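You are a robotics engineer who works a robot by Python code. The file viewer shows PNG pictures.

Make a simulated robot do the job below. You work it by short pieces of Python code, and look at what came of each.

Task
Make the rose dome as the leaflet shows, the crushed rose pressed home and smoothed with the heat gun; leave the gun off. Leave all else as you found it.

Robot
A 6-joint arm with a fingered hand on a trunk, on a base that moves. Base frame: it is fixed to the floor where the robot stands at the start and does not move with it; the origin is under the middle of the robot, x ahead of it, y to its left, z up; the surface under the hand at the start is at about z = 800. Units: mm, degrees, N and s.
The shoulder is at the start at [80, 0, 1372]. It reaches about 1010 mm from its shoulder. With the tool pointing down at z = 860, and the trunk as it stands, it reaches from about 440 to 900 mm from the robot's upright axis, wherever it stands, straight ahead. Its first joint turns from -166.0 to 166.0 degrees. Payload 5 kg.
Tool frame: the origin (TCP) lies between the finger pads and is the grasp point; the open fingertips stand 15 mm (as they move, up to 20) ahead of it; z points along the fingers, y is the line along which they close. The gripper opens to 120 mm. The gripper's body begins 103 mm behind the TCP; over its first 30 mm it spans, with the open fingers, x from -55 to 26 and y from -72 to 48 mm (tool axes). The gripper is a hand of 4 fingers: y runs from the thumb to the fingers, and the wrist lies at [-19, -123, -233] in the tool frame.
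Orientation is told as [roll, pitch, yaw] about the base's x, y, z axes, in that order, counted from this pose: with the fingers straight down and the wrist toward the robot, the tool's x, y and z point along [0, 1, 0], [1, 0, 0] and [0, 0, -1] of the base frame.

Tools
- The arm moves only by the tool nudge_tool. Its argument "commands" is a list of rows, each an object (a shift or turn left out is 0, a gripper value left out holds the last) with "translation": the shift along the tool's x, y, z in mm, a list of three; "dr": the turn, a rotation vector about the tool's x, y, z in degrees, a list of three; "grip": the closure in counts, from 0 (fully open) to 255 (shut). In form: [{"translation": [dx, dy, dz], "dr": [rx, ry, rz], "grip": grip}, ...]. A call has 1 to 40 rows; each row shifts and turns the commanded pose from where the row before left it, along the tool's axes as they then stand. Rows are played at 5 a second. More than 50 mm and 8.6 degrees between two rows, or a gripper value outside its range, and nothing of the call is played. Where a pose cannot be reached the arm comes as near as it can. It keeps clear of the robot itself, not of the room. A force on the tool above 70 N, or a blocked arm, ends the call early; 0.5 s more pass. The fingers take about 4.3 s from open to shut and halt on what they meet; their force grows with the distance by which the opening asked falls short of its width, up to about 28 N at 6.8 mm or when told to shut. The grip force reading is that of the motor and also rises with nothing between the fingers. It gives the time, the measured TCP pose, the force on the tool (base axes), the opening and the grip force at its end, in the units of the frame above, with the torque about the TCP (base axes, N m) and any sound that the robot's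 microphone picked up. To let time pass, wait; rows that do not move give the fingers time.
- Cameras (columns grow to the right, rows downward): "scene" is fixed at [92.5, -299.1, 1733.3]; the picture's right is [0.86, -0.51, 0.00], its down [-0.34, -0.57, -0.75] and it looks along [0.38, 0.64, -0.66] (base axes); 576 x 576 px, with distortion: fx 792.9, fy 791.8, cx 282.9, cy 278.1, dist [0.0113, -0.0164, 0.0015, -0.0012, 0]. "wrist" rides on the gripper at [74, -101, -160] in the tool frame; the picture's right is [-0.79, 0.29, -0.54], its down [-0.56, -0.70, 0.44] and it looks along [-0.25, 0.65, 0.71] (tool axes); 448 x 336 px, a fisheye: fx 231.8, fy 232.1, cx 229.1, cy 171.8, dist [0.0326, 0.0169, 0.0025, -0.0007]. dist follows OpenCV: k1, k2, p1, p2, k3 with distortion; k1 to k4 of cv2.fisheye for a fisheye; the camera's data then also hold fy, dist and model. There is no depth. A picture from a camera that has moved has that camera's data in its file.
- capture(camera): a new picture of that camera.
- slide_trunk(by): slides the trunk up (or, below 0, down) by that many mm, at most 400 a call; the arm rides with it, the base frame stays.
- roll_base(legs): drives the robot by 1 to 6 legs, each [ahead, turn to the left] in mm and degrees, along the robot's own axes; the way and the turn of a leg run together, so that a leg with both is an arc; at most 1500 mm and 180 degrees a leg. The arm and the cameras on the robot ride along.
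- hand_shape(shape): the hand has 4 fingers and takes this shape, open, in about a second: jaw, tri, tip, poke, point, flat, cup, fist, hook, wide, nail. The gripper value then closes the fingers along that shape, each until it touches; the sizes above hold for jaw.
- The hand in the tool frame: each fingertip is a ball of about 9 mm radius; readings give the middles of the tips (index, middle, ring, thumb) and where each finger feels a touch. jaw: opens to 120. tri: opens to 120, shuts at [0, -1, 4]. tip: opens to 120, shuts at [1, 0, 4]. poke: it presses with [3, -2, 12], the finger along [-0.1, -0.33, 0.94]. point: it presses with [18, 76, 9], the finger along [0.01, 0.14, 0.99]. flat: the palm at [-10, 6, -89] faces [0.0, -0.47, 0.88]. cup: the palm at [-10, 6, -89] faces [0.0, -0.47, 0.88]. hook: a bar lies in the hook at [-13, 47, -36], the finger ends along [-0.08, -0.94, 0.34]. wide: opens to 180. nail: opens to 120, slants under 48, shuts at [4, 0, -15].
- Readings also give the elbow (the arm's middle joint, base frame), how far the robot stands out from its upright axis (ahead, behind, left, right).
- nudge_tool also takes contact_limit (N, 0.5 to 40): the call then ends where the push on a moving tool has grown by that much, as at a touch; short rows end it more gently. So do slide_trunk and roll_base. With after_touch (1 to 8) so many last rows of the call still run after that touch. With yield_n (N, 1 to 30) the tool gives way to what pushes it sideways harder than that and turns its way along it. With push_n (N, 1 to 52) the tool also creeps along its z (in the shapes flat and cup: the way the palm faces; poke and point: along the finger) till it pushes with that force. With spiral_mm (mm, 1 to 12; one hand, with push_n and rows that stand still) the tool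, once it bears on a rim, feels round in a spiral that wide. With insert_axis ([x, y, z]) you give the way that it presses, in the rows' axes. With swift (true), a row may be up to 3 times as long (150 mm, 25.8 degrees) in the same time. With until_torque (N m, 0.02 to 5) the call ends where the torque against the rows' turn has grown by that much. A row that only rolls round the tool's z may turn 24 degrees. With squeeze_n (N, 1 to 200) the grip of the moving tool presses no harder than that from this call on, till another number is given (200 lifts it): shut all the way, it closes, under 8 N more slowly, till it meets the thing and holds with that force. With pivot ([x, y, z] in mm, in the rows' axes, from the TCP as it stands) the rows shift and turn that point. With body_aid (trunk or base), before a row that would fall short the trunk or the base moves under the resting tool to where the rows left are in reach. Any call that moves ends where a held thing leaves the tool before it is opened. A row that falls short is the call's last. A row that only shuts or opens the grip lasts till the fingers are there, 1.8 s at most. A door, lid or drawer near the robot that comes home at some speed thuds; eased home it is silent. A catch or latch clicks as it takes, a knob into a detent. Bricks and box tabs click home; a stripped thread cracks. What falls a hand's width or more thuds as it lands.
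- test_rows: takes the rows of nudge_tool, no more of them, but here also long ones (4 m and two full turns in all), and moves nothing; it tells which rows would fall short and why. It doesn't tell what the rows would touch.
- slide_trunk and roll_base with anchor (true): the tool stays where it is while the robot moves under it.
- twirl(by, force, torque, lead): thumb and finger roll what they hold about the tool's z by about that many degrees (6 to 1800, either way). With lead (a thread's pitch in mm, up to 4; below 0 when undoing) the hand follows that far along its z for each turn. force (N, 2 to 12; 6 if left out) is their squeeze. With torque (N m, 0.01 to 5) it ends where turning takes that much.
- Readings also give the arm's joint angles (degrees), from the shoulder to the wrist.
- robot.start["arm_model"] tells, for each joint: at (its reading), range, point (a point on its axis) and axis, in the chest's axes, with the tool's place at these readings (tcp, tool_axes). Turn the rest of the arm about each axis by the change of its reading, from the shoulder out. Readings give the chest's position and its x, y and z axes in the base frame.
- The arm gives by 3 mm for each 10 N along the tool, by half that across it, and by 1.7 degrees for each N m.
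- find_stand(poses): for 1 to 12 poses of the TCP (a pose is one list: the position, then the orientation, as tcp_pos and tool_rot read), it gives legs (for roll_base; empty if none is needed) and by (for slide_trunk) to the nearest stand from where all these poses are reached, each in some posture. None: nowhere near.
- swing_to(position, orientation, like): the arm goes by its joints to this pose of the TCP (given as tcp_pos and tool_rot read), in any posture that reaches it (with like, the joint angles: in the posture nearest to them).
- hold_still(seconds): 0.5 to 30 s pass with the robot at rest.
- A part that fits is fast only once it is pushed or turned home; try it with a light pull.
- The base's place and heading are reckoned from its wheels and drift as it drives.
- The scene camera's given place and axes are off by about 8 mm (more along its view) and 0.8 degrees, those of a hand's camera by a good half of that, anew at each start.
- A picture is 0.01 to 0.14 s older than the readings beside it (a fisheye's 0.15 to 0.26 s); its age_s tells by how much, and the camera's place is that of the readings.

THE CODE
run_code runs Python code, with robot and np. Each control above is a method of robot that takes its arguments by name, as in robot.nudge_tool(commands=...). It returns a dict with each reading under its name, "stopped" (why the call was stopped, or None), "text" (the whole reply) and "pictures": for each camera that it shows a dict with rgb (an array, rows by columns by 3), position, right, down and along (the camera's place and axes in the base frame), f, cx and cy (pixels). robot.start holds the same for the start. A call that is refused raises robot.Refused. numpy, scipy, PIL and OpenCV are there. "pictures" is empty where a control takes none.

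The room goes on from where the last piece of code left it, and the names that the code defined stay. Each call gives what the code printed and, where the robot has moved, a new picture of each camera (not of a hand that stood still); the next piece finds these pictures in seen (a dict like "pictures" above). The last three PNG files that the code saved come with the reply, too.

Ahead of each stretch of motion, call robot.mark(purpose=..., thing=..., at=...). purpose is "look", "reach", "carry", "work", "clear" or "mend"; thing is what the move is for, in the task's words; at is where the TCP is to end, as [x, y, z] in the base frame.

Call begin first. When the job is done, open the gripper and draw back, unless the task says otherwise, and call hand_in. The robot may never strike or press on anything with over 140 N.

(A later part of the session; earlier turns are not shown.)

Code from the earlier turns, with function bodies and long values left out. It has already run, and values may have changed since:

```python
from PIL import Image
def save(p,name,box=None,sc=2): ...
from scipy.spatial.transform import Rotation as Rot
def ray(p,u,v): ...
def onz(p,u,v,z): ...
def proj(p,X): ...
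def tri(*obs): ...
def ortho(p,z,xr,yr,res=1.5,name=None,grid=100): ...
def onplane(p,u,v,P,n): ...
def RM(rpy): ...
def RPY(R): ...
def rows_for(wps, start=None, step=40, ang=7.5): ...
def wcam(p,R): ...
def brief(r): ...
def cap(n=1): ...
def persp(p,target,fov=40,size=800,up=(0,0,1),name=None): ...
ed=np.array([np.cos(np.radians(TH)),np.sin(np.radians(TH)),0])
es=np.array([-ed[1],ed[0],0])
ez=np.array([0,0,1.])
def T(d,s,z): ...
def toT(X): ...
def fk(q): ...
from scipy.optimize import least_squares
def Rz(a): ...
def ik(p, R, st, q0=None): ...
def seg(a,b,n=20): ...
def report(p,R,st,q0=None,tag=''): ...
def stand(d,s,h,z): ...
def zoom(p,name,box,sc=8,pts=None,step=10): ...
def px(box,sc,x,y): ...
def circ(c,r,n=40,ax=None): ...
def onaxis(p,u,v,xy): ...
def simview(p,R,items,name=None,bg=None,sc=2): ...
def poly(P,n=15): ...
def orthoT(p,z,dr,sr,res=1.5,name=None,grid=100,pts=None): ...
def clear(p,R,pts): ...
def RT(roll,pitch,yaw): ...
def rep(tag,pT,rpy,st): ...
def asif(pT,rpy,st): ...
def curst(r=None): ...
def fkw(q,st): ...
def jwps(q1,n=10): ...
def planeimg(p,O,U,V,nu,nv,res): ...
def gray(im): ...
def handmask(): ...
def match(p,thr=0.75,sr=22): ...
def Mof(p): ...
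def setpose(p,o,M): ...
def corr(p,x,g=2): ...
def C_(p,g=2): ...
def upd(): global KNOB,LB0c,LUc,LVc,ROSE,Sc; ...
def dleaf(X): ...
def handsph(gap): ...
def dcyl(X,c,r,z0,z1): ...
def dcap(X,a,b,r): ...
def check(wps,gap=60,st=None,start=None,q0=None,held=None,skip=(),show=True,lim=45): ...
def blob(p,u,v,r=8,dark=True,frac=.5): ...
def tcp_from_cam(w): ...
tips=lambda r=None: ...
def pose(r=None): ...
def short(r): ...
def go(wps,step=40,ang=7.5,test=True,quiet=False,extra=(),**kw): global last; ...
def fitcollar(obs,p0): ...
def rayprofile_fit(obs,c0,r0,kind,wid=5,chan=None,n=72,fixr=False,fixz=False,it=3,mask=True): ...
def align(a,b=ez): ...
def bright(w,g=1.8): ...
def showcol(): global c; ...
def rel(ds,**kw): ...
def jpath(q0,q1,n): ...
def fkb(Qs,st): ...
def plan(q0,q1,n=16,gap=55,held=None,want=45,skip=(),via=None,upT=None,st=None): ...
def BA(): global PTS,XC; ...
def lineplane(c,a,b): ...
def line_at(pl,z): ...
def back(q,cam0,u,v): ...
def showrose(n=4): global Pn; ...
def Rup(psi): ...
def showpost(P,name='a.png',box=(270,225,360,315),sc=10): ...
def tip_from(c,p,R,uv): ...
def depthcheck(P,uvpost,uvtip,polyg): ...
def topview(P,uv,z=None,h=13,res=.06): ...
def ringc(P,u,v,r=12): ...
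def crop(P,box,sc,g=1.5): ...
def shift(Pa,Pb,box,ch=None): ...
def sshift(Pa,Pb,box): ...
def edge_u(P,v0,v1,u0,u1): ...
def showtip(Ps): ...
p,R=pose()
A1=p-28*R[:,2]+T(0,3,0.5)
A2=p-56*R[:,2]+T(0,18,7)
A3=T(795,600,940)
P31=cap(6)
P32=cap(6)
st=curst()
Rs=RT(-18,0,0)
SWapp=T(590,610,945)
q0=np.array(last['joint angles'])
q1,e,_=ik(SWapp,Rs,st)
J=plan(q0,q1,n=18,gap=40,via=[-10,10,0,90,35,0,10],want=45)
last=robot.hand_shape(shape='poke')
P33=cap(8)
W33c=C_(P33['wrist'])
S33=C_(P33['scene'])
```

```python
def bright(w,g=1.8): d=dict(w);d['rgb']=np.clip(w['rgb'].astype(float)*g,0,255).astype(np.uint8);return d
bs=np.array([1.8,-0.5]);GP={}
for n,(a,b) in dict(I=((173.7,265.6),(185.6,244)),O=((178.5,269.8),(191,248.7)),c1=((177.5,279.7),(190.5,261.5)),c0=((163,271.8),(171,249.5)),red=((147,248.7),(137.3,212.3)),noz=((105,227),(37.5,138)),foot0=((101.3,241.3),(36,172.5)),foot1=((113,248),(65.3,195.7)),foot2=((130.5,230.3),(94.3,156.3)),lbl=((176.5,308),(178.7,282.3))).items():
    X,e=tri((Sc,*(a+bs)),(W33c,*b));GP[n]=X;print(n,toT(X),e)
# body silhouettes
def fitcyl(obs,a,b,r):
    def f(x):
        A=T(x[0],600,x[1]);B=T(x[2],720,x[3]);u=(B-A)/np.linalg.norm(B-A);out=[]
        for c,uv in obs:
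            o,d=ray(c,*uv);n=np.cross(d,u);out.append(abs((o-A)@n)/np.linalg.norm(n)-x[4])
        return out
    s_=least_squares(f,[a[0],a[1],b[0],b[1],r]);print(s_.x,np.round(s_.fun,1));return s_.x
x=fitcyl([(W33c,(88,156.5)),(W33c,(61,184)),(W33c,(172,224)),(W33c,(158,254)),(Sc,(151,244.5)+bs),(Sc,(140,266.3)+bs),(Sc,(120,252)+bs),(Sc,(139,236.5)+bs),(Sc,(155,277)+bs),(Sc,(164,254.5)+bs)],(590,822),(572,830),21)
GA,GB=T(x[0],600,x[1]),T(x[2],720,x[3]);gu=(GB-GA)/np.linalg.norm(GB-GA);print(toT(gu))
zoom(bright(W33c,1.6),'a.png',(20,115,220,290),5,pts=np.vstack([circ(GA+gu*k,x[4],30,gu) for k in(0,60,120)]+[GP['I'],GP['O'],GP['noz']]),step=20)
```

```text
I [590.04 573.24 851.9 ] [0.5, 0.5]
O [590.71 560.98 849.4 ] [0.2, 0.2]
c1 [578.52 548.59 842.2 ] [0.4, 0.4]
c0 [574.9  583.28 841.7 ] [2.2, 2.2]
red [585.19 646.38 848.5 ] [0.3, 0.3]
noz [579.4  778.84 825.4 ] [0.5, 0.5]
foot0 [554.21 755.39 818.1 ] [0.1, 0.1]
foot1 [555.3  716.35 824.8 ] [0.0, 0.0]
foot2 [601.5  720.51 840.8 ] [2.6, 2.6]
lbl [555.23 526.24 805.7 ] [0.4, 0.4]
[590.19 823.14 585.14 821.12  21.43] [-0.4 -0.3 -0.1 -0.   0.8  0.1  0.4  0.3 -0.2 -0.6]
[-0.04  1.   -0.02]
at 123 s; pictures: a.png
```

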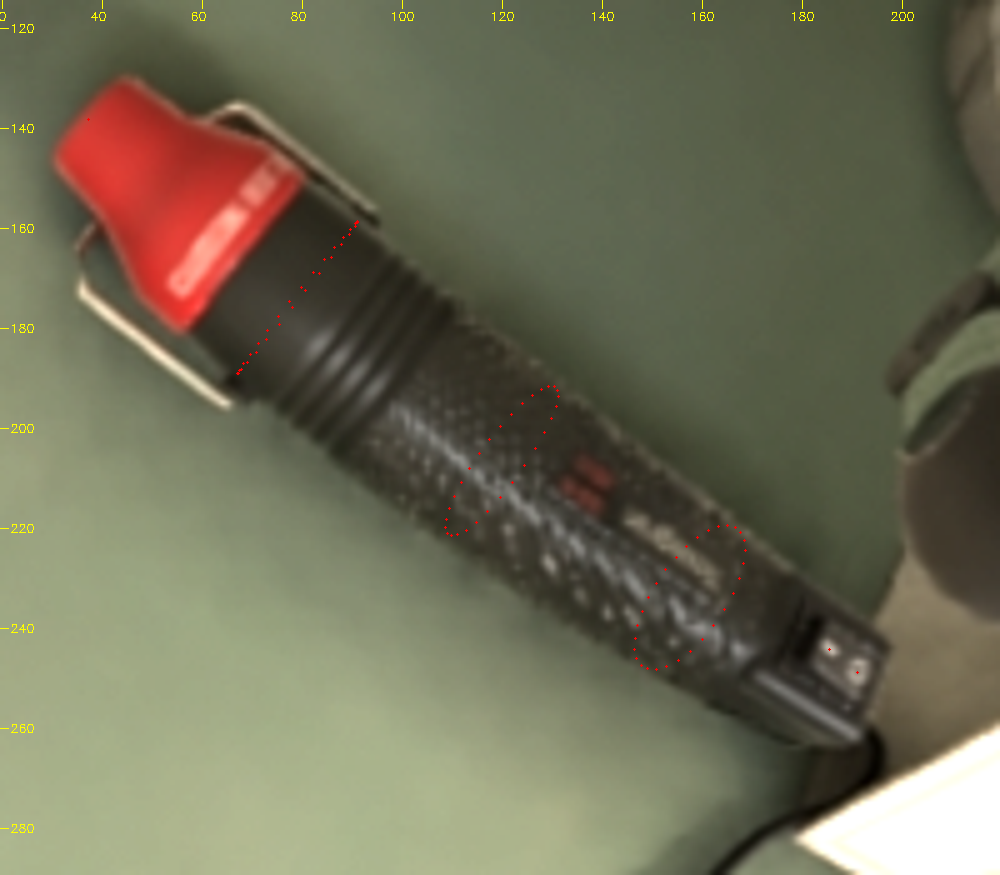

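```python
st=curst()
gu=T(-0.053,1,0);gu/=np.linalg.norm(gu);GC=T(586,657,824)
Rgun=RT(0,0,3);Ggun=GC+[0,0,2.5]
GA,GB=GC-105*gu,GC+100*gu
ball=np.array(last['fingertips'][0]);Rs=RT(-14,0,3)
PI_=T(589.8,576.5,852.5)+[0,0,9.5]-Rs@ball;PO_=T(590.8,558.5,851)+[0,0,9.5]-Rs@ball
check([(PI_+[0,0,12],Rs),(PI_-[0,0,6],Rs),(PO_-[0,0,6],Rs)],gap=0,skip=('gun','table'))
U1=T(587,610,895)
qg=check([(U1,RT(-8,0,3)),(Ggun+[0,0,45],Rgun),(Ggun,Rgun)],gap=120,skip=('gun','table'))
heldG=np.array([[k,0,2.5,r_] for k,r_ in((-100,26),(-70,22),(70,22),(90,22),(110,12))])
BL_=T(869,536,972)
def aim(dist,al=15,yaw=45,be=0):
    Rh=Rot.from_rotvec(-ed*np.radians(al)).as_matrix()@Rot.from_rotvec(-es*np.radians(be)).as_matrix()@RT(-90,0,yaw);return BL_-Rh@np.array([122+dist,0,2.5]),Rh
H0=aim(125);print(toT(H0[0]),toT(H0[1][:,0]))
L1=Ggun+T(0,-4,70);qL=check([(L1,Rgun)],start=(Ggun,Rgun),q0=qg,gap=42,held=heldG,skip=('gun','table'))
qH,e,_=ik(*H0,st,[0,30,0,100,-50,-40,-60]);print(qH,e)
JG=plan(qL,qH,n=16,gap=42,held=heldG,skip=('gun',),want=45);check(JG,start=(L1,Rgun),q0=qL,gap=42,held=heldG,skip=('gun',),lim=55)
for a,b in JG:print(toT(a+122*b[:,0]).round(),toT(b[:,0]))
print(len(rows_for([(L1,Rgun)]+JG,start=(Ggun,Rgun),step=40,ang=8)))
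print(robot.test_rows(commands=rows_for([(Ggun,Rgun),(L1,Rgun)]+JG+[aim(70),aim(70,35),aim(70,-25)],step=100,ang=16))['text'])
```

```text
[582. 575. 880.] q [-16.   5. 102. -33. -85.  32.] err 0 {'leaflet': (9, 'finger')}
[582. 575. 862.] q [-16.   5. 100. -33. -83.  34.] err 0 {'leaflet': (5, 'finger')}
[583. 557. 861.] q [-14.   3. 102. -32. -82.  32.] err 0 {'leaflet': (-1, 'finger')}
[587. 610. 895.] q [-16.   7. 103. -29. -85.  35.] err 0 {'leaflet': (40, 'finger')}
[586. 657. 872.] q [-18.   8.  98. -25. -78.  42.] err 0 {}
[586. 657. 826.] q [-18.   8.  91. -25. -71.  45.] err 0 {}
[ 867.23  601.64 1210.13] [-0.   -0.26 -0.97]
[586. 653. 896.] q [-17.   8. 101. -24. -81.  40.] err 0 {'leaflet': (3, 'held'), 'wallL': (37, 'held')}
[-10.64  32.1    0.    78.89 -73.38 -48.67 -41.33] 8.090890518615708e-13
[626. 656. 905.] q [-17.  11.  98. -27. -75.  29.] err 0 {'leaflet': (3, 'held'), 'wallL': (40, 'held')}
[656. 656. 917.] q [-16.  13.  95. -31. -70.  20.] err 0 {'leaflet': (22, 'held'), 'wallL': (43, 'held')}
[680. 655. 933.] q [-16.  14.  93. -34. -67.  13.] err 0 {'leaflet': (39, 'held'), 'wallL': (51, 'held')}
[701. 653. 951.] q [-16.  16.  92. -37. -65.   6.] err 0 {'leaflet': (50, 'held')}
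[719. 650. 970.] q [-16.  17.  91. -40. -63.   1.] err 0 {}
[736. 647. 991.] q [-16.  18.  91. -44. -61.  -4.] err 0 {}
[ 751.  643. 1011.] q [-16.  19.  90. -47. -60.  -8.] err 0 {}
[ 766.  639. 1033.] q [-15.  21.  89. -50. -59. -12.] err 0 {}
[ 780.  635. 1054.] q [-15.  22.  88. -53. -57. -16.] err 0 {}
[ 794.  630. 1076.] q [-15.  23.  87. -56. -56. -20.] err 0 {}
[ 807.  626. 1098.] q [-14.  25.  86. -59. -55. -24.] err 0 {}
[ 819.  621. 1120.] q [-14.  26.  85. -62. -54. -27.] err 0 {'bloom': (54, 'held')}
[ 832.  616. 1143.] q [-13.  27.  83. -65. -53. -31.] err 0 {'bloom': (49, 'held')}
[ 844.  611. 1165.] q [-12.  29.  82. -68. -51. -34.] err 0 {'bloom': (49, 'held')}
[ 856.  607. 1188.] q [-11.  31.  80. -71. -50. -38.] err 0 {}
[ 867.  602. 1210.] q [-11.  32.  79. -73. -49. -41.] err 0 {}
[601. 774. 889.] [-0.2   0.97 -0.13]
[620. 768. 885.] [-0.3   0.92 -0.26]
[638. 759. 886.] [-0.35  0.85 -0.39]
[656. 748. 890.] [-0.37  0.78 -0.5 ]
[674. 736. 897.] [-0.37  0.7  -0.61]
[692. 723. 906.] [-0.36  0.63 -0.69]
[711. 709. 917.] [-0.33  0.55 -0.77]
[730. 695. 931.] [-0.3   0.46 -0.83]
[749. 681. 946.] [-0.26  0.38 -0.89]
[767. 666. 963.] [-0.22  0.29 -0.93]
[785. 651. 981.] [-0.18  0.21 -0.96]
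[ 803.  635. 1000.] [-0.14  0.12 -0.98]
[ 820.  619. 1021.] [-0.1   0.02 -1.  ]
[ 837.  603. 1044.] [-0.06 -0.07 -1.  ]
[ 852.  586. 1067.] [-0.03 -0.16 -0.99]
[ 867.  570. 1092.] [ 0.   -0.26 -0.97]
22
every row is in reach
fingertips at the last pose, as now bent (base frame): [[753.0, 644.0, 1143.0], [698.0, 657.0, 1171.0], [691.0, 647.0, 1190.0], [705.0, 667.0, 1147.0]]
at 123 s; pictures: scene, wrist
```

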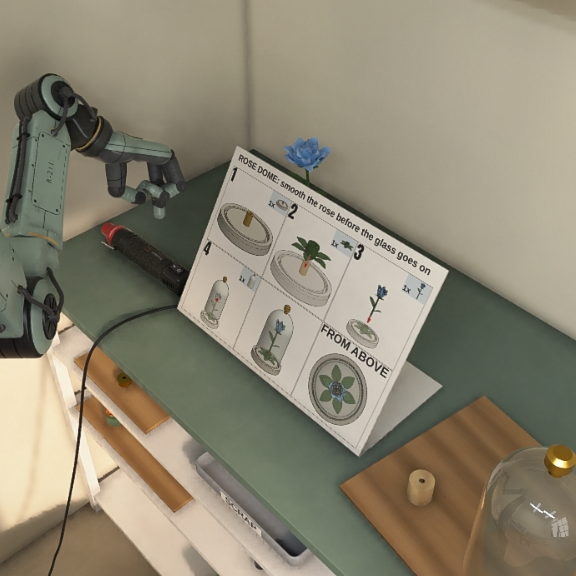

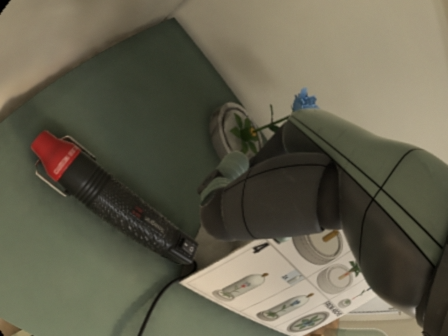

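```python
Rs=RT(-26,0,3)
PI_=T(589.8,576.5,852.5)+[0,0,9.5]-Rs@ball;PO_=T(590.8,558.5,851)+[0,0,9.5]-Rs@ball
check([(PI_+[0,0,10],Rs),(PI_-[0,0,6],Rs),(PO_-[0,0,6],Rs)],gap=0,skip=('gun','table'))
r=go([(PI_+T(0,8,40),Rs),(PI_+[0,0,10],Rs)],step=20)
P34=cap(6);W34c=C_(P34['wrist'])
zoom(bright(W34c,2),'a.png',(175,185,265,275),10,pts=np.vstack([tips()[:1],GP['I'],GP['O']]),step=10)
zoom(bright(C_(P34['scene']),1.6),'b.png',(140,225,200,295),13,pts=tips()[:1],step=10);print(proj(Sc,tips()[:1]),toT(tips()[0]-GP['I']))
```

```text
[582. 576. 878.] q [-21.   9.  94. -42. -90.  31.] err 0 {'leaflet': (12, 'finger')}
[582. 576. 862.] q [-21.   9.  92. -42. -88.  33.] err 0 {'leaflet': (8, 'finger')}
[583. 558. 861.] q [-19.   7.  94. -42. -87.  32.] err 0 {'leaflet': (1, 'finger')}
time_s: 124.6 | tcp_pos: [438.8, 691.4, 876.9] | tool_rot: [-26.0, -0.1, 15.9] | force: [-0.5, 0.1, 0.4] | wrist_torque: [0.0, -0.03, 0.01] | finger_gap: 0.2 | grip_force: 0.1 | fingertips: [[4.1, 0.8, 3.6], [-11.7, -4.0, -54.0], [-32.6, -9.6, -65.0], [8.1, -3.4, -48.5]] | joint angles: [-20.7, 9.3, 0.0, 94.2, -42.5, -89.9, 31.3]
  T [582.39 576.29 876.77] [-26.03  -0.33   3.02]
[[169.46 256.54]] [-6.93  5.2  19.84]
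at 125 s; pictures: scene, wrist, a.png, b.png
```

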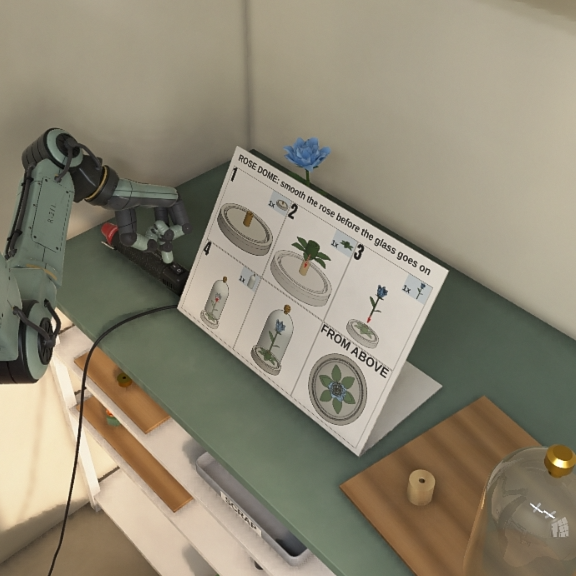

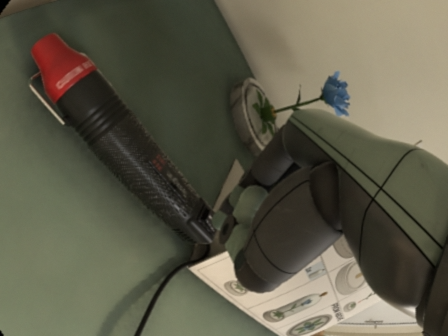

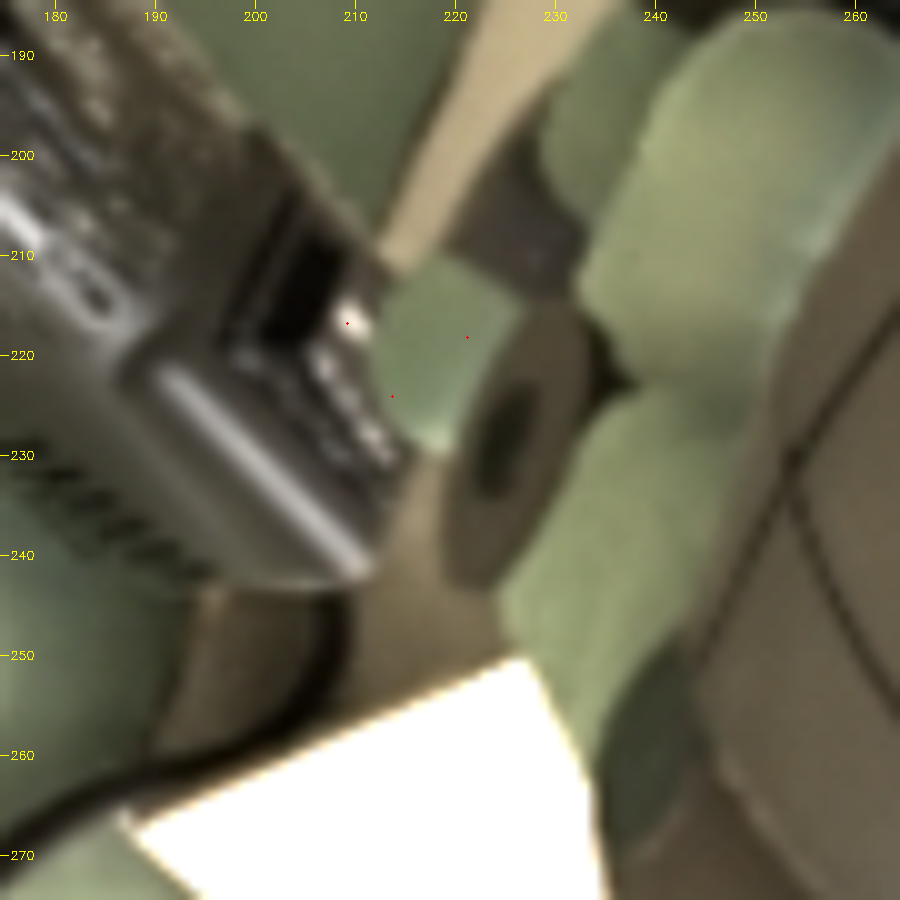

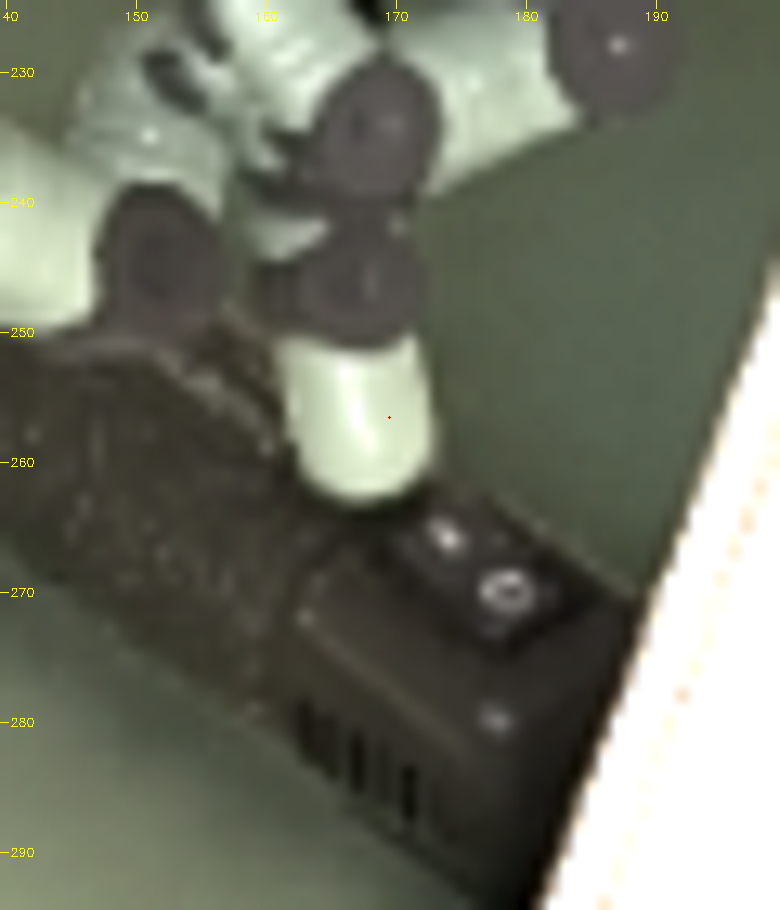

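```python
ball=np.array(last['fingertips'][0])
PI_=T(588.5,576,852.5)+[0,0,10]-Rs@ball
L1=Ggun+T(0,8,55);L2=Ggun+T(25,14,85);RL2=RT(-8,0,8)
qL=check([(L1,Rgun),(L2,RL2)],start=(Ggun,Rgun),q0=qg,gap=42,held=heldG,skip=('gun','table'))
JG=plan(qL,qH,n=14,gap=42,held=heldG,skip=('gun',),want=50);check(JG,start=(L2,RL2),q0=qL,gap=42,held=heldG,skip=('gun',),lim=30)
def rowsrel(R,ds): return [{'translation':(R.T@np.array(d,float)).tolist()} for d in ds]
robot.mark(purpose='work',thing='switch of the heat gun, on',at=(PI_-[0,0,4]).tolist())
r=go([(PI_+[0,0,6],Rs,None,8),(PI_-[0,0,9],Rs,None,2.5)],contact_limit=7,extra=rowsrel(Rs,[(0,0,8),T(0,4,10)]),after_touch=2)
print(r['text'])
P35=cap(1);zoom(bright(P35['wrist'],2),'a.png',(165,175,255,265),9,step=10)
heard=str(r.get('heard'));print(heard)
def grab_and_aim():
    global last,P36,P37
    robot.mark(purpose='reach',thing='heat gun',at=Ggun.tolist())
    go([(T(586,640,892),RT(-4,0,3))],test=False,quiet=True)
    last=robot.hand_shape(shape='jaw')
    go([(Ggun+[0,0,42],Rgun,90),(Ggun,Rgun,None,14)],test=False,squeeze_n=200)
    last=robot.nudge_tool(commands=[{'grip':255},{}]);short(last);P36=cap(1)
    tc=[isinstance(t,(list,tuple,np.ndarray)) for t in last.get('touch',[])];print(last.get('touch'))
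    if not(30<last['finger_gap']<50 and last['grip_force']>8): print('grasp doubtful');return
    robot.mark(purpose='carry',thing='heat gun to the crushed rose',at=H0[0].tolist())
    r=go([(L1,Rgun)],step=14,test=False)
    if r['stopped'] or r['finger_gap']<28: print('lift doubtful');return
    go([(L2,RL2)]+JG,test=False,ang=8)
    P37=cap(1)
if any(w in heard for w in('hum','whir','fan','blow','motor','roar','hiss','buzz','air')): grab_and_aim()
```

```text
[586. 665. 882.] q [-19.   9.  98. -25. -79.  42.] err 0 {'leaflet': (7, 'held'), 'wallL': (28, 'held')}
[611. 671. 912.] q [-19.  15.  95. -28. -84.  32.] err 0 {'leaflet': (16, 'held'), 'wallL': (24, 'held')}
[641. 669. 923.] q [-19.  17.  92. -32. -79.  21.] err 0 {'leaflet': (23, 'held'), 'wallL': (29, 'held')}
[667. 666. 938.] q [-19.  18.  90. -37. -76.  12.] err 0 {}
[689. 662. 957.] q [-19.  19.  89. -40. -73.   4.] err 0 {}
[710. 658. 977.] q [-19.  20.  88. -44. -70.  -2.] err 0 {}
[729. 653. 998.] q [-19.  21.  87. -48. -68.  -8.] err 0 {}
[ 746.  648. 1021.] q [-18.  22.  86. -51. -66. -12.] err 0 {}
[ 763.  643. 1043.] q [-17.  24.  86. -54. -64. -17.] err 0 {}
[ 779.  637. 1067.] q [-17.  25.  85. -57. -62. -21.] err 0 {}
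[ 795.  632. 1090.] q [-16.  26.  84. -60. -60. -24.] err 0 {}
[ 810.  626. 1114.] q [-15.  27.  83. -63. -57. -28.] err 0 {}
[ 825.  620. 1138.] q [-14.  28.  82. -66. -55. -31.] err 0 {}
[ 840.  614. 1162.] q [-13.  29.  81. -68. -53. -35.] err 0 {}
[ 854.  608. 1186.] q [-12.  31.  80. -71. -51. -38.] err 0 {}
[ 867.  602. 1210.] q [-11.  32.  79. -73. -49. -41.] err 0 {}
time_s: 127.3 | tcp_pos: [443.0, 695.1, 873.1] | tool_rot: [-25.6, 0.2, 16.0] | force: [-0.2, -0.5, -0.1] | wrist_torque: [-0.02, -0.01, 0.03] | finger_gap: 0.2 | grip_force: 0.1 | fingertips: [[4.5, 0.1, 4.3], [-11.7, -4.0, -54.0], [-32.6, -9.6, -65.0], [8.1, -3.4, -48.5]] | joint angles: [-20.2, 9.9, 0.0, 93.3, -41.9, -89.3, 31.3] | a touch in row 8; it went on from row 9 | heard: click
  T [585.99 577.91 873.88] [-25.67   0.02   3.01]
time_s: 127.3
tcp_pos: [443.0, 695.1, 873.1]
tool_rot: [-25.6, 0.2, 16.0]
force: [-0.2, -0.5, -0.1]
wrist_torque: [-0.02, -0.01, 0.03]
finger_gap: 0.2
grip_force: 0.1
shape: poke
fingertips: [[4.5, 0.1, 4.3], [-11.7, -4.0, -54.0], [-32.6, -9.6, -65.0], [8.1, -3.4, -48.5]]
joint angles: [-20.2, 9.9, 0.0, 93.3, -41.9, -89.3, 31.3]
elbow: [136.0, 443.5, 1053.3]
joints allow a turn about the tool's z of: [60.0, -130.0]
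a touch in row 8; it went on from row 9
trunk travel left (down, up): [-727.0, 113.0]
robot x, y, heading: [23.3, 300.8, 40.8]
stands out: [649.0, 296.0, 338.0, 338.0]
chest position: [23.3, 297.8, 1447.3]
chest axes: [[0.759, 0.6511, 0.0001], [-0.6511, 0.759, -0.0002], [-0.0002, 0.0001, 1.0]]
heard: click
click
at 127 s; pictures: scene, wrist, a.png
```

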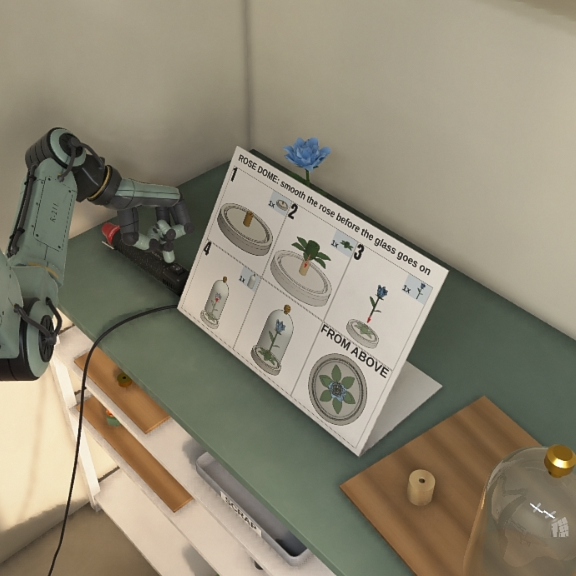

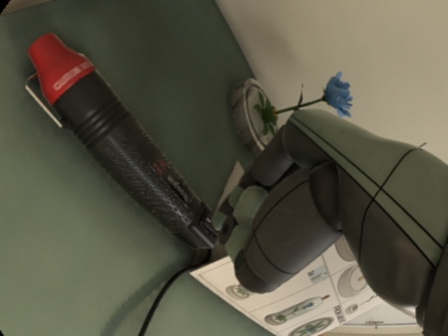

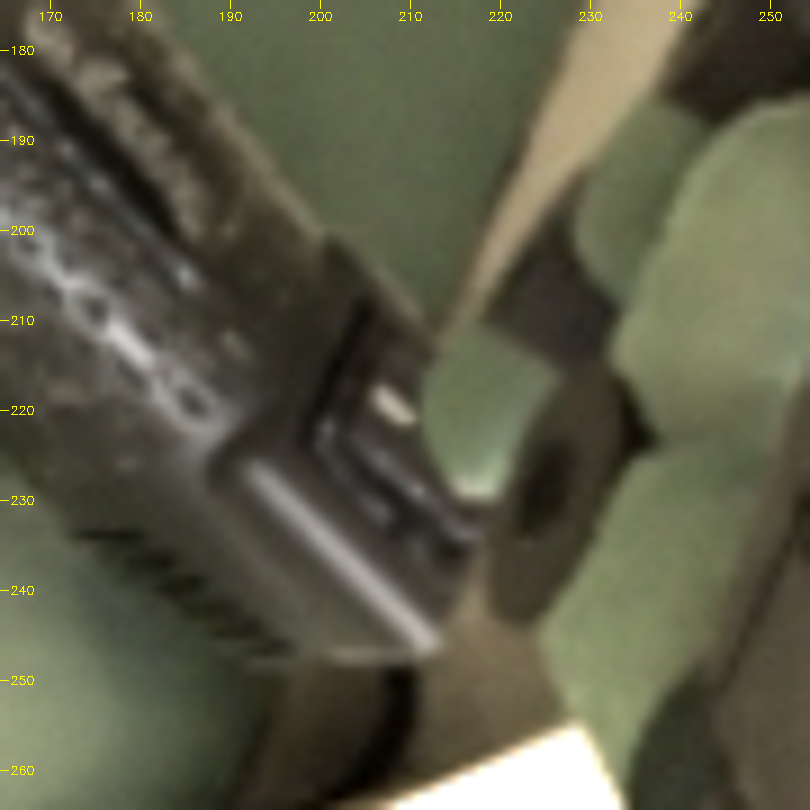

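```python
grab_and_aim()
def bloomstrip(Ps,name='a.png'):
    ims=[np.array(Image.fromarray(P['scene']['rgb']).crop((277,125,337,180)).resize((360,330),Image.BICUBIC)) for P in Ps]
    while len(ims)%3:ims.append(ims[0]*0)
    Image.fromarray(np.vstack([np.hstack(ims[i:i+3]) for i in range(0,len(ims),3)])).save(name)
save(P36['wrist'],'b.png',sc=2)
if 'P37' in globals(): bloomstrip([P32,P37])
```

```text
time_s: 130.7 | tcp_pos: [424.7, 771.5, 823.4] | tool_rot: [0.0, 0.3, 15.7] | force: [-0.4, -0.7, 0.2] | wrist_torque: [0.0, 0.01, 0.01] | finger_gap: 75.0 | grip_force: 0.2 | fingertips: [[6.9, 45.5, 5.1], [-13.9, 48.2, 4.7], [-35.2, 48.5, -0.3], [0.2, -45.4, 3.5]] | joint angles: [-17.8, 7.8, 0.0, 90.1, -25.5, -71.1, 45.3]
  T [586.53 657.58 825.17] [-0.17  0.08  2.69]
time_s: 133.7 | tcp_pos: [425.0, 771.5, 823.9] | tool_rot: [-0.1, 0.2, 15.8] | force: [0.5, 0.3, -0.3] | mean force: [0.22, 0.03, -0.12] | wrist_torque: [0.01, -0.03, 0.04] | finger_gap: 37.9 | grip_force: 28.3 | fingertips: [[8.7, 27.2, 4.7], [-14.6, 27.9, 3.6], [-34.5, 29.4, 0.7], [0.3, -30.8, 3.2]] | touch: [[7.8, 21.7, 3.0], [-13.3, 22.5, 3.1], [-34.8, 22.2, -0.4], [1.1, -24.8, 1.9]] | joint angles: [-17.7, 7.7, 0.0, 90.2, -25.4, -71.0, 45.1]
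  T [586.04 656.93 825.05] [-0.13  0.07  2.76]
[[7.8, 21.7, 3.0], [-13.3, 22.5, 3.1], [-34.8, 22.2, -0.4], [1.1, -24.8, 1.9]]
time_s: 135.9 | tcp_pos: [423.2, 779.1, 880.5] | tool_rot: [0.2, 0.0, 16.1] | force: [-1.7, 1.4, -3.4] | wrist_torque: [0.1, 0.0, -0.07] | finger_gap: 36.5 | grip_force: 28.1 | fingertips: [[8.7, 27.2, 4.7], [-14.2, 28.3, 5.1], [-35.5, 28.4, -0.2], [2.4, -31.7, 2.6]] | touch: [[8.3, 20.9, 3.4], [-14.2, 21.3, 3.0], [-35.1, 20.5, 2.0], [2.1, -24.4, 1.9]] | joint angles: [-18.2, 9.1, 0.0, 98.0, -24.3, -79.1, 41.4]
  T [586.43 664.27 881.33] [ 0.24 -0.02  3.  ]
time_s: 140.4 | tcp_pos: [713.8, 784.5, 1209.6] | tool_rot: [-100.8, 10.8, 57.1] | force: [-1.1, -0.4, -3.5] | wrist_torque: [0.0, -0.05, -0.02] | finger_gap: 36.4 | grip_force: 28.3 | fingertips: [[8.7, 27.2, 4.7], [-14.2, 28.3, 5.1], [-34.7, 27.4, -0.1], [1.0, -31.6, 3.0]] | touch: [[8.2, 20.9, 3.3], [-14.3, 20.5, 3.0], [-35.0, 21.6, 1.3], [1.1, -25.3, 1.8]] | joint angles: [-10.6, 32.4, 0.0, 78.2, -73.5, -48.2, -41.3]
  T [ 869.92  605.24 1209.19] [-100.89   10.78   44.44]
at 141 s; pictures: scene, wrist, b.png, a.png
```

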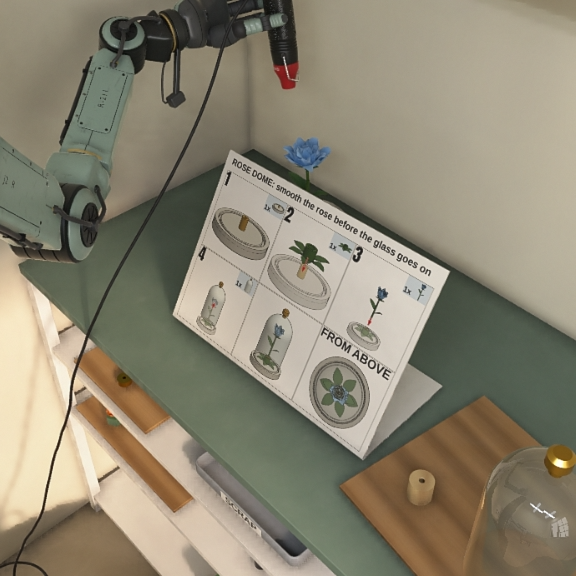

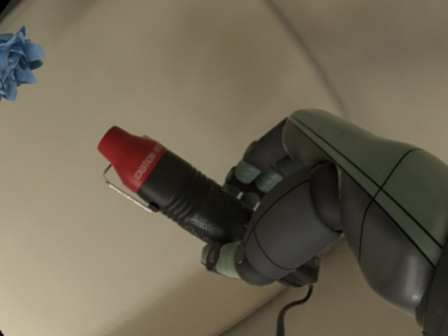

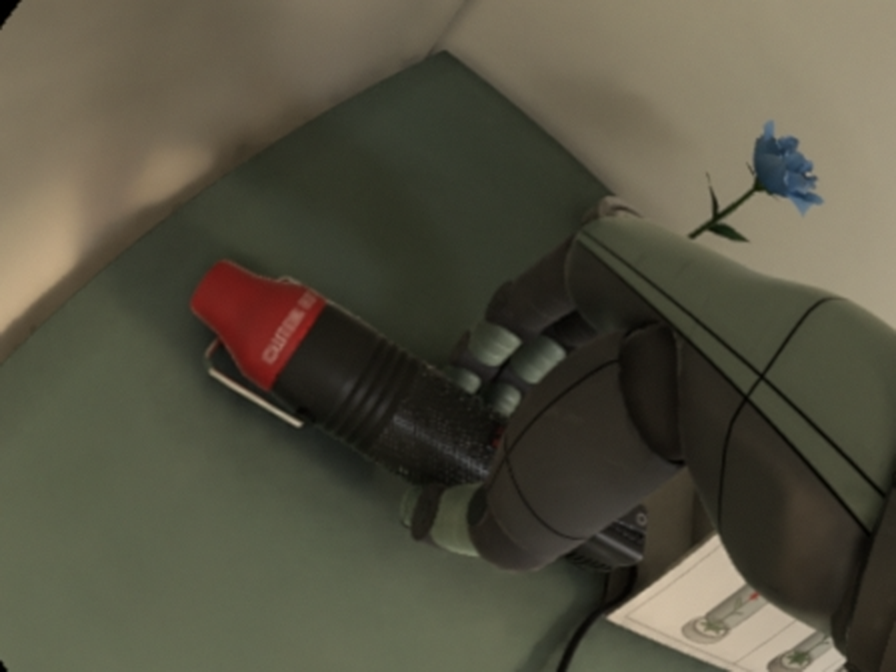

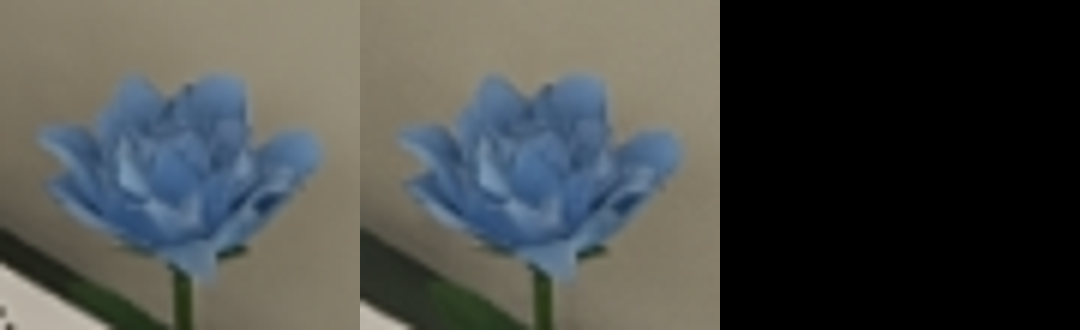

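```python
robot.mark(purpose='work',thing='crushed rose, smoothed with the heat gun',at=H0[0].tolist())
def bloomw(P):
    im=P['scene']['rgb'][120:185,270:345].astype(int);m=(im[...,2]-im[...,0])>15;y,x=np.nonzero(m);return int(m.sum()),x.max()-x.min()+1,y.max()-y.min()+1,im[m].mean(0).round()
seq=[P37]
for i in range(3):
    last=robot.hold_still(seconds=1.2);P=cap(1);seq.append(P);print(last['time_s'],last.get('heard'),last.get('mean force'),bloomw(P))
print(bloomw(P37));print(last['text']);bloomstrip(seq)
```

```text
141.9 None [-0.26, -0.34, -2.85] (935, np.int64(46), np.int64(33), array([ 78., 102., 130.]))
143.1 None [-0.28, -0.1, -2.94] (937, np.int64(46), np.int64(33), array([ 78., 102., 130.]))
144.3 None [-0.4, -0.09, -2.86] (939, np.int64(46), np.int64(34), array([ 78., 102., 129.]))
(947, np.int64(47), np.int64(33), array([ 78., 102., 130.]))
time_s: 144.3
tcp_pos: [713.4, 784.6, 1209.2]
tool_rot: [-100.9, 10.9, 57.3]
force: [-0.3, -0.5, -3.6]
mean force: [-0.4, -0.09, -2.86]
wrist_torque: [0.05, -0.03, -0.03]
finger_gap: 36.8
grip_force: 27.7
shape: jaw
fingertips: [[8.7, 27.2, 4.7], [-13.6, 27.8, 3.8], [-34.7, 27.4, -0.1], [1.0, -31.6, 3.0]]
touch: [[8.0, 21.5, 2.9], [-14.5, 20.4, 3.0], [-35.1, 21.6, 1.2], [-0.3, -25.2, 1.6]]
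joint angles: [-10.6, 32.4, 0.0, 78.3, -73.4, -48.2, -41.3]
elbow: [238.7, 543.3, 1122.7]
trunk travel left (down, up): [-727.0, 113.0]
robot x, y, heading: [23.3, 300.8, 40.8]
stands out: [901.0, 296.0, 338.0, 338.0]
chest position: [23.9, 298.0, 1447.4]
chest axes: [[0.759, 0.6511, -0.0004], [-0.6511, 0.759, 0.0], [0.0003, 0.0003, 1.0]]
at 144 s; pictures: scene, wrist, a.png
```

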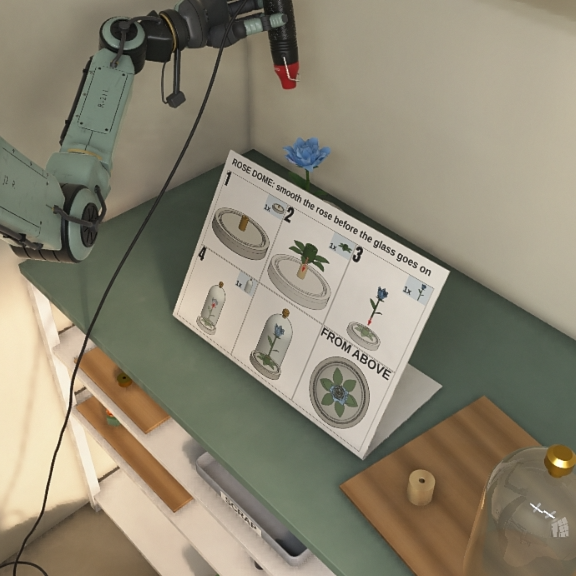

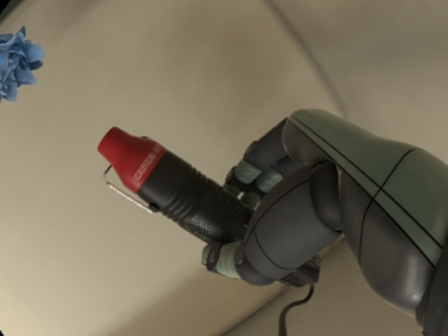

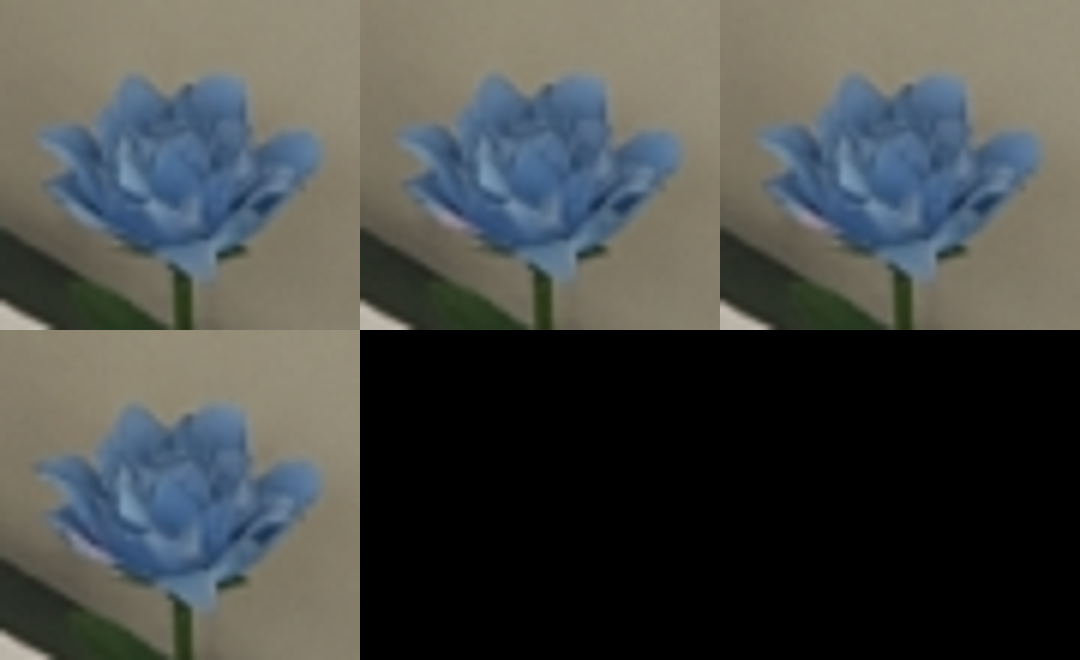

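```python
P38=cap(8)
def pair(Pa,Pb,cam,box,sc,g=1.2):
    return np.hstack([np.array(Image.fromarray(bright(P[cam],g)['rgb']).crop(box).resize(((box[2]-box[0])*sc,(box[3]-box[1])*sc),Image.BICUBIC)) for P in(Pa,Pb)])
Image.fromarray(pair(P32,P38,'scene',(277,128,337,178),10)).save('a.png')
Image.fromarray(pair(P37,P38,'wrist',(0,18,55,108),9)).save('b.png')
p,R=pose();ax=np.array([p+R@[k,0,2.5] for k in range(0,261,20)]+[p+R@[122,0,2.5]])
zoom(C_(P38['wrist']),'c.png',(0,10,260,260),3,pts=np.vstack([ax,circ(BL_,3,10),circ(p+R@[60,0,2.5],21,20,R[:,0])]),step=20)
zoom(C_(P38['scene']),'d.png',(240,0,340,190),750/190,pts=np.vstack([ax,circ(BL_,3,10)]),step=20)
Image.fromarray(np.hstack([np.array(Image.open('c.png')),np.array(Image.open('d.png'))[:750]])).save('c.png')
import os;os.remove('d.png')
print(robot.capture(camera='scene')['text'][:40])
```

```text
taken
at 144 s; pictures: a.png, b.png, c.png
```

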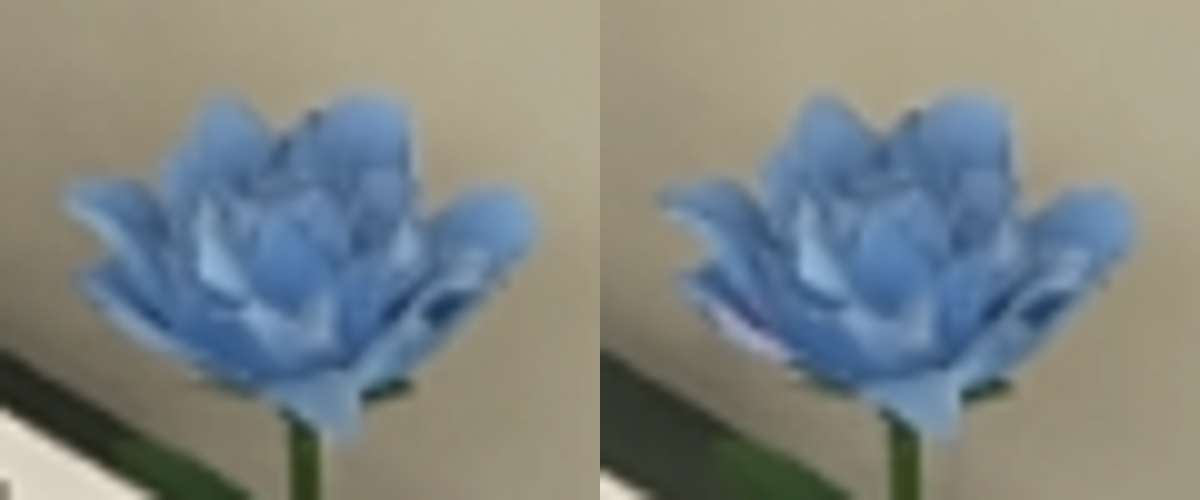

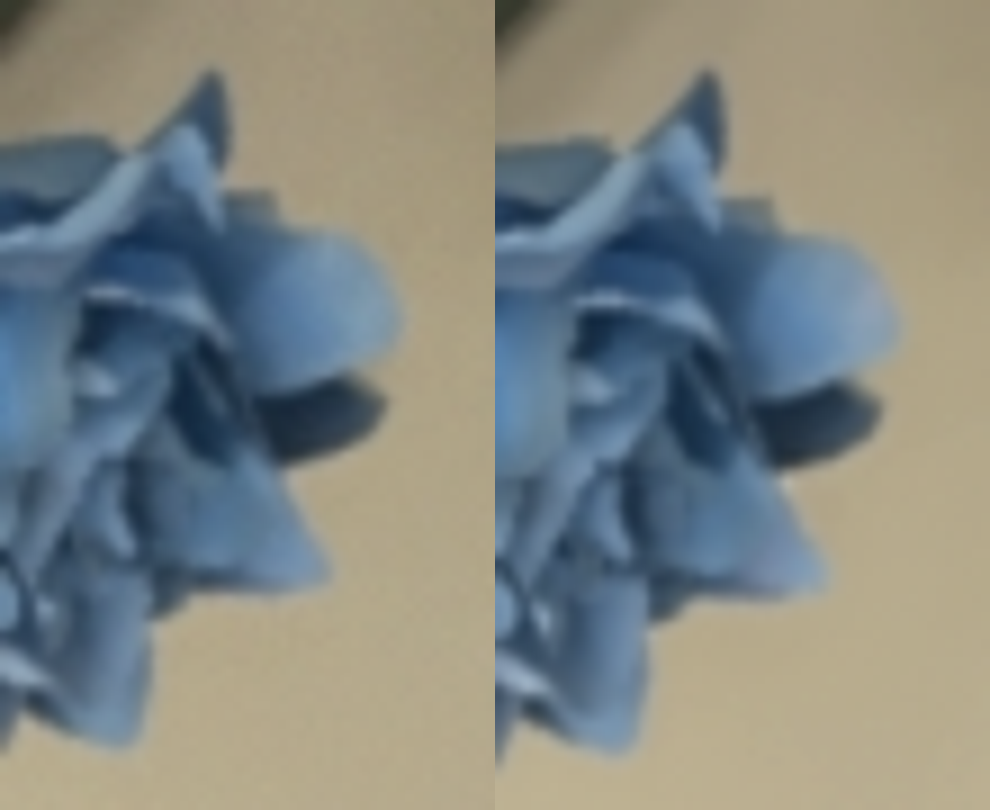

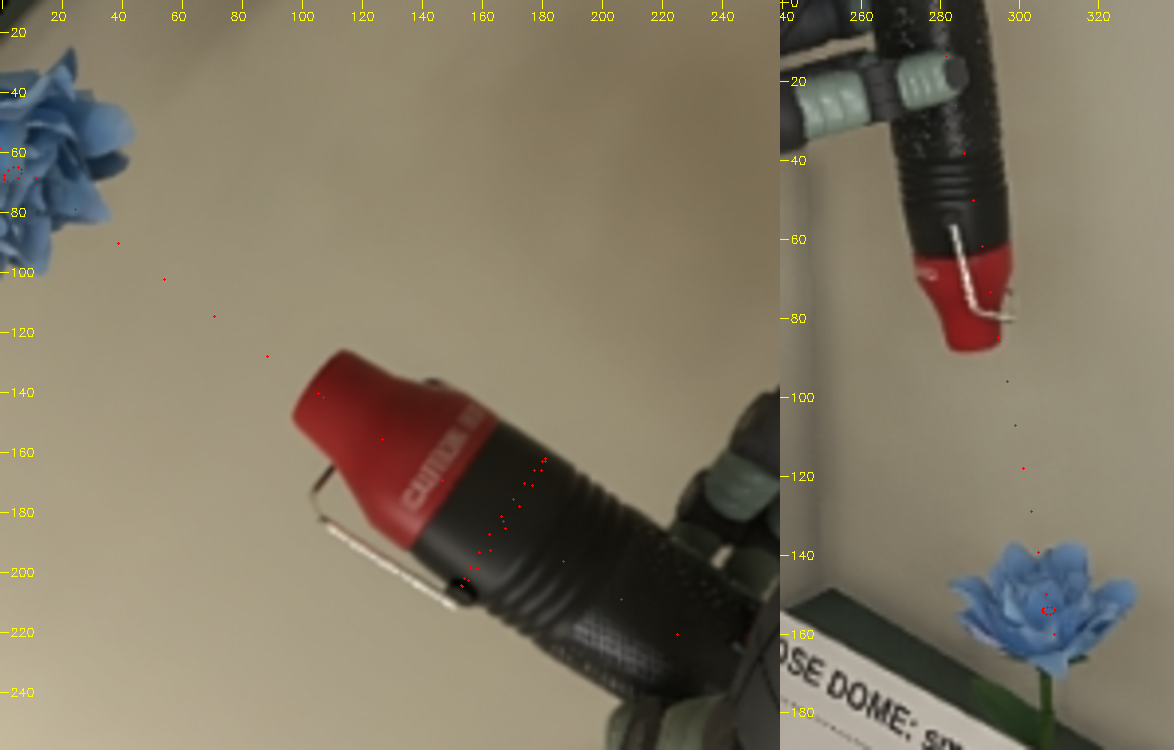

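```python
c=C_(P38['wrist']);b2=np.array([1.0,0])
obs=[(c,(170,153.3),0),(c,(210,180),0),(c,(143,196),0),(c,(190,232),0),(c,(114,126.5),1),(c,(97,148),1)]+[(Sc,uv+b2,k) for uv,k in(((264.5,5),0),((268.5,38),0),((272.5,63),0),((292,5),0),((295.5,38),0),((297.5,60),0),((281.5,85),1),((295,84),1))]
def f(x):
    A=p+R@[0,x[0],x[1]];B=p+R@[122,x[2],x[3]];u=(B-A)/np.linalg.norm(B-A);out=[]
    for cam,uv,k in obs:
        o,d=ray(cam,*uv);n=np.cross(d,u);out.append(abs((o-A)@n)/np.linalg.norm(n)-x[4+k])
    return out
s_=least_squares(f,[0,2.5,0,-5,21,11]);print(s_.x,np.round(s_.fun,1));x=s_.x
nozT=np.array([122,x[2],x[3]]);guT=nozT-[0,x[0],x[1]];guT/=np.linalg.norm(guT)
BL_=T(870,535.5,975)
N=p+R@nozT;u=R@guT;print('dist',(BL_-N)@u,'miss',toT(N+u*((BL_-N)@u)-BL_))
def aim(dist,off=(0,0),al=10,be=0,yaw=45):
    Rh=RT(-90,0,yaw);Rh=align(Rh@guT,-ez)@Rh
    Rh=Rot.from_rotvec(-ed*np.radians(al)).as_matrix()@Rot.from_rotvec(-es*np.radians(be)).as_matrix()@Rh
    return BL_+T(off[0],off[1],0)-Rh@(nozT+guT*dist),Rh
r=go([aim(120,al=8,be=-2)],step=12,ang=3)
seq=[P38,cap(2)]
for i in range(4):
    last=robot.hold_still(seconds=1.5);P=cap(2);seq.append(P);print(last['time_s'],last.get('heard'),bloomw(P))
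bloomstrip(seq)
def wstrip(Ps,name='b.png',box=(0,10,75,115),sc=4):
    ims=[np.array(Image.fromarray(P['wrist']['rgb']).crop(box).resize(((box[2]-box[0])*sc,(box[3]-box[1])*sc),Image.BICUBIC)) for P in Ps]
    while len(ims)%3:ims.append(ims[0]*0)
    Image.fromarray(np.vstack([np.hstack(ims[i:i+3]) for i in range(0,len(ims),3)])).save(name)
wstrip(seq)
```

```text
[-3.29  0.29 -3.09 -7.04 21.47 11.02] [-1.4  0.7 -2.1  1.  -0.8 -0.2  0.3  1.   0.   1.   0.3 -0.7  0.3  0.7]
dist 120.88918003379557 miss [-12.15  13.65  -2.57]
time_s: 145.4 | tcp_pos: [730.6, 752.2, 1214.5] | tool_rot: [-97.4, 7.0, 57.3] | force: [-0.9, -0.1, -3.1] | wrist_torque: [0.04, -0.08, -0.03] | finger_gap: 36.8 | grip_force: 28.1 | fingertips: [[8.7, 27.2, 4.7], [-15.4, 28.4, 3.7], [-34.7, 27.4, -0.1], [1.0, -31.6, 3.0]] | touch: [[7.3, 21.0, 2.9], [-15.2, 20.5, 3.1], [-34.4, 22.0, 0.9], [0.2, -25.5, 1.7]] | joint angles: [-7.4, 31.2, 0.0, 82.3, -68.9, -47.1, -41.2]
  T [ 879.32  570.2  1214.52] [-97.49   6.91  44.56]
146.9 None (953, np.int64(47), np.int64(34), array([ 78., 102., 129.]))
148.4 None (959, np.int64(48), np.int64(33), array([ 78., 102., 129.]))
149.9 None (965, np.int64(48), np.int64(34), array([ 77., 101., 129.]))
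151.4 None (973, np.int64(48), np.int64(34), array([ 77., 101., 129.]))
at 151 s; pictures: scene, wrist, a.png, b.png
```

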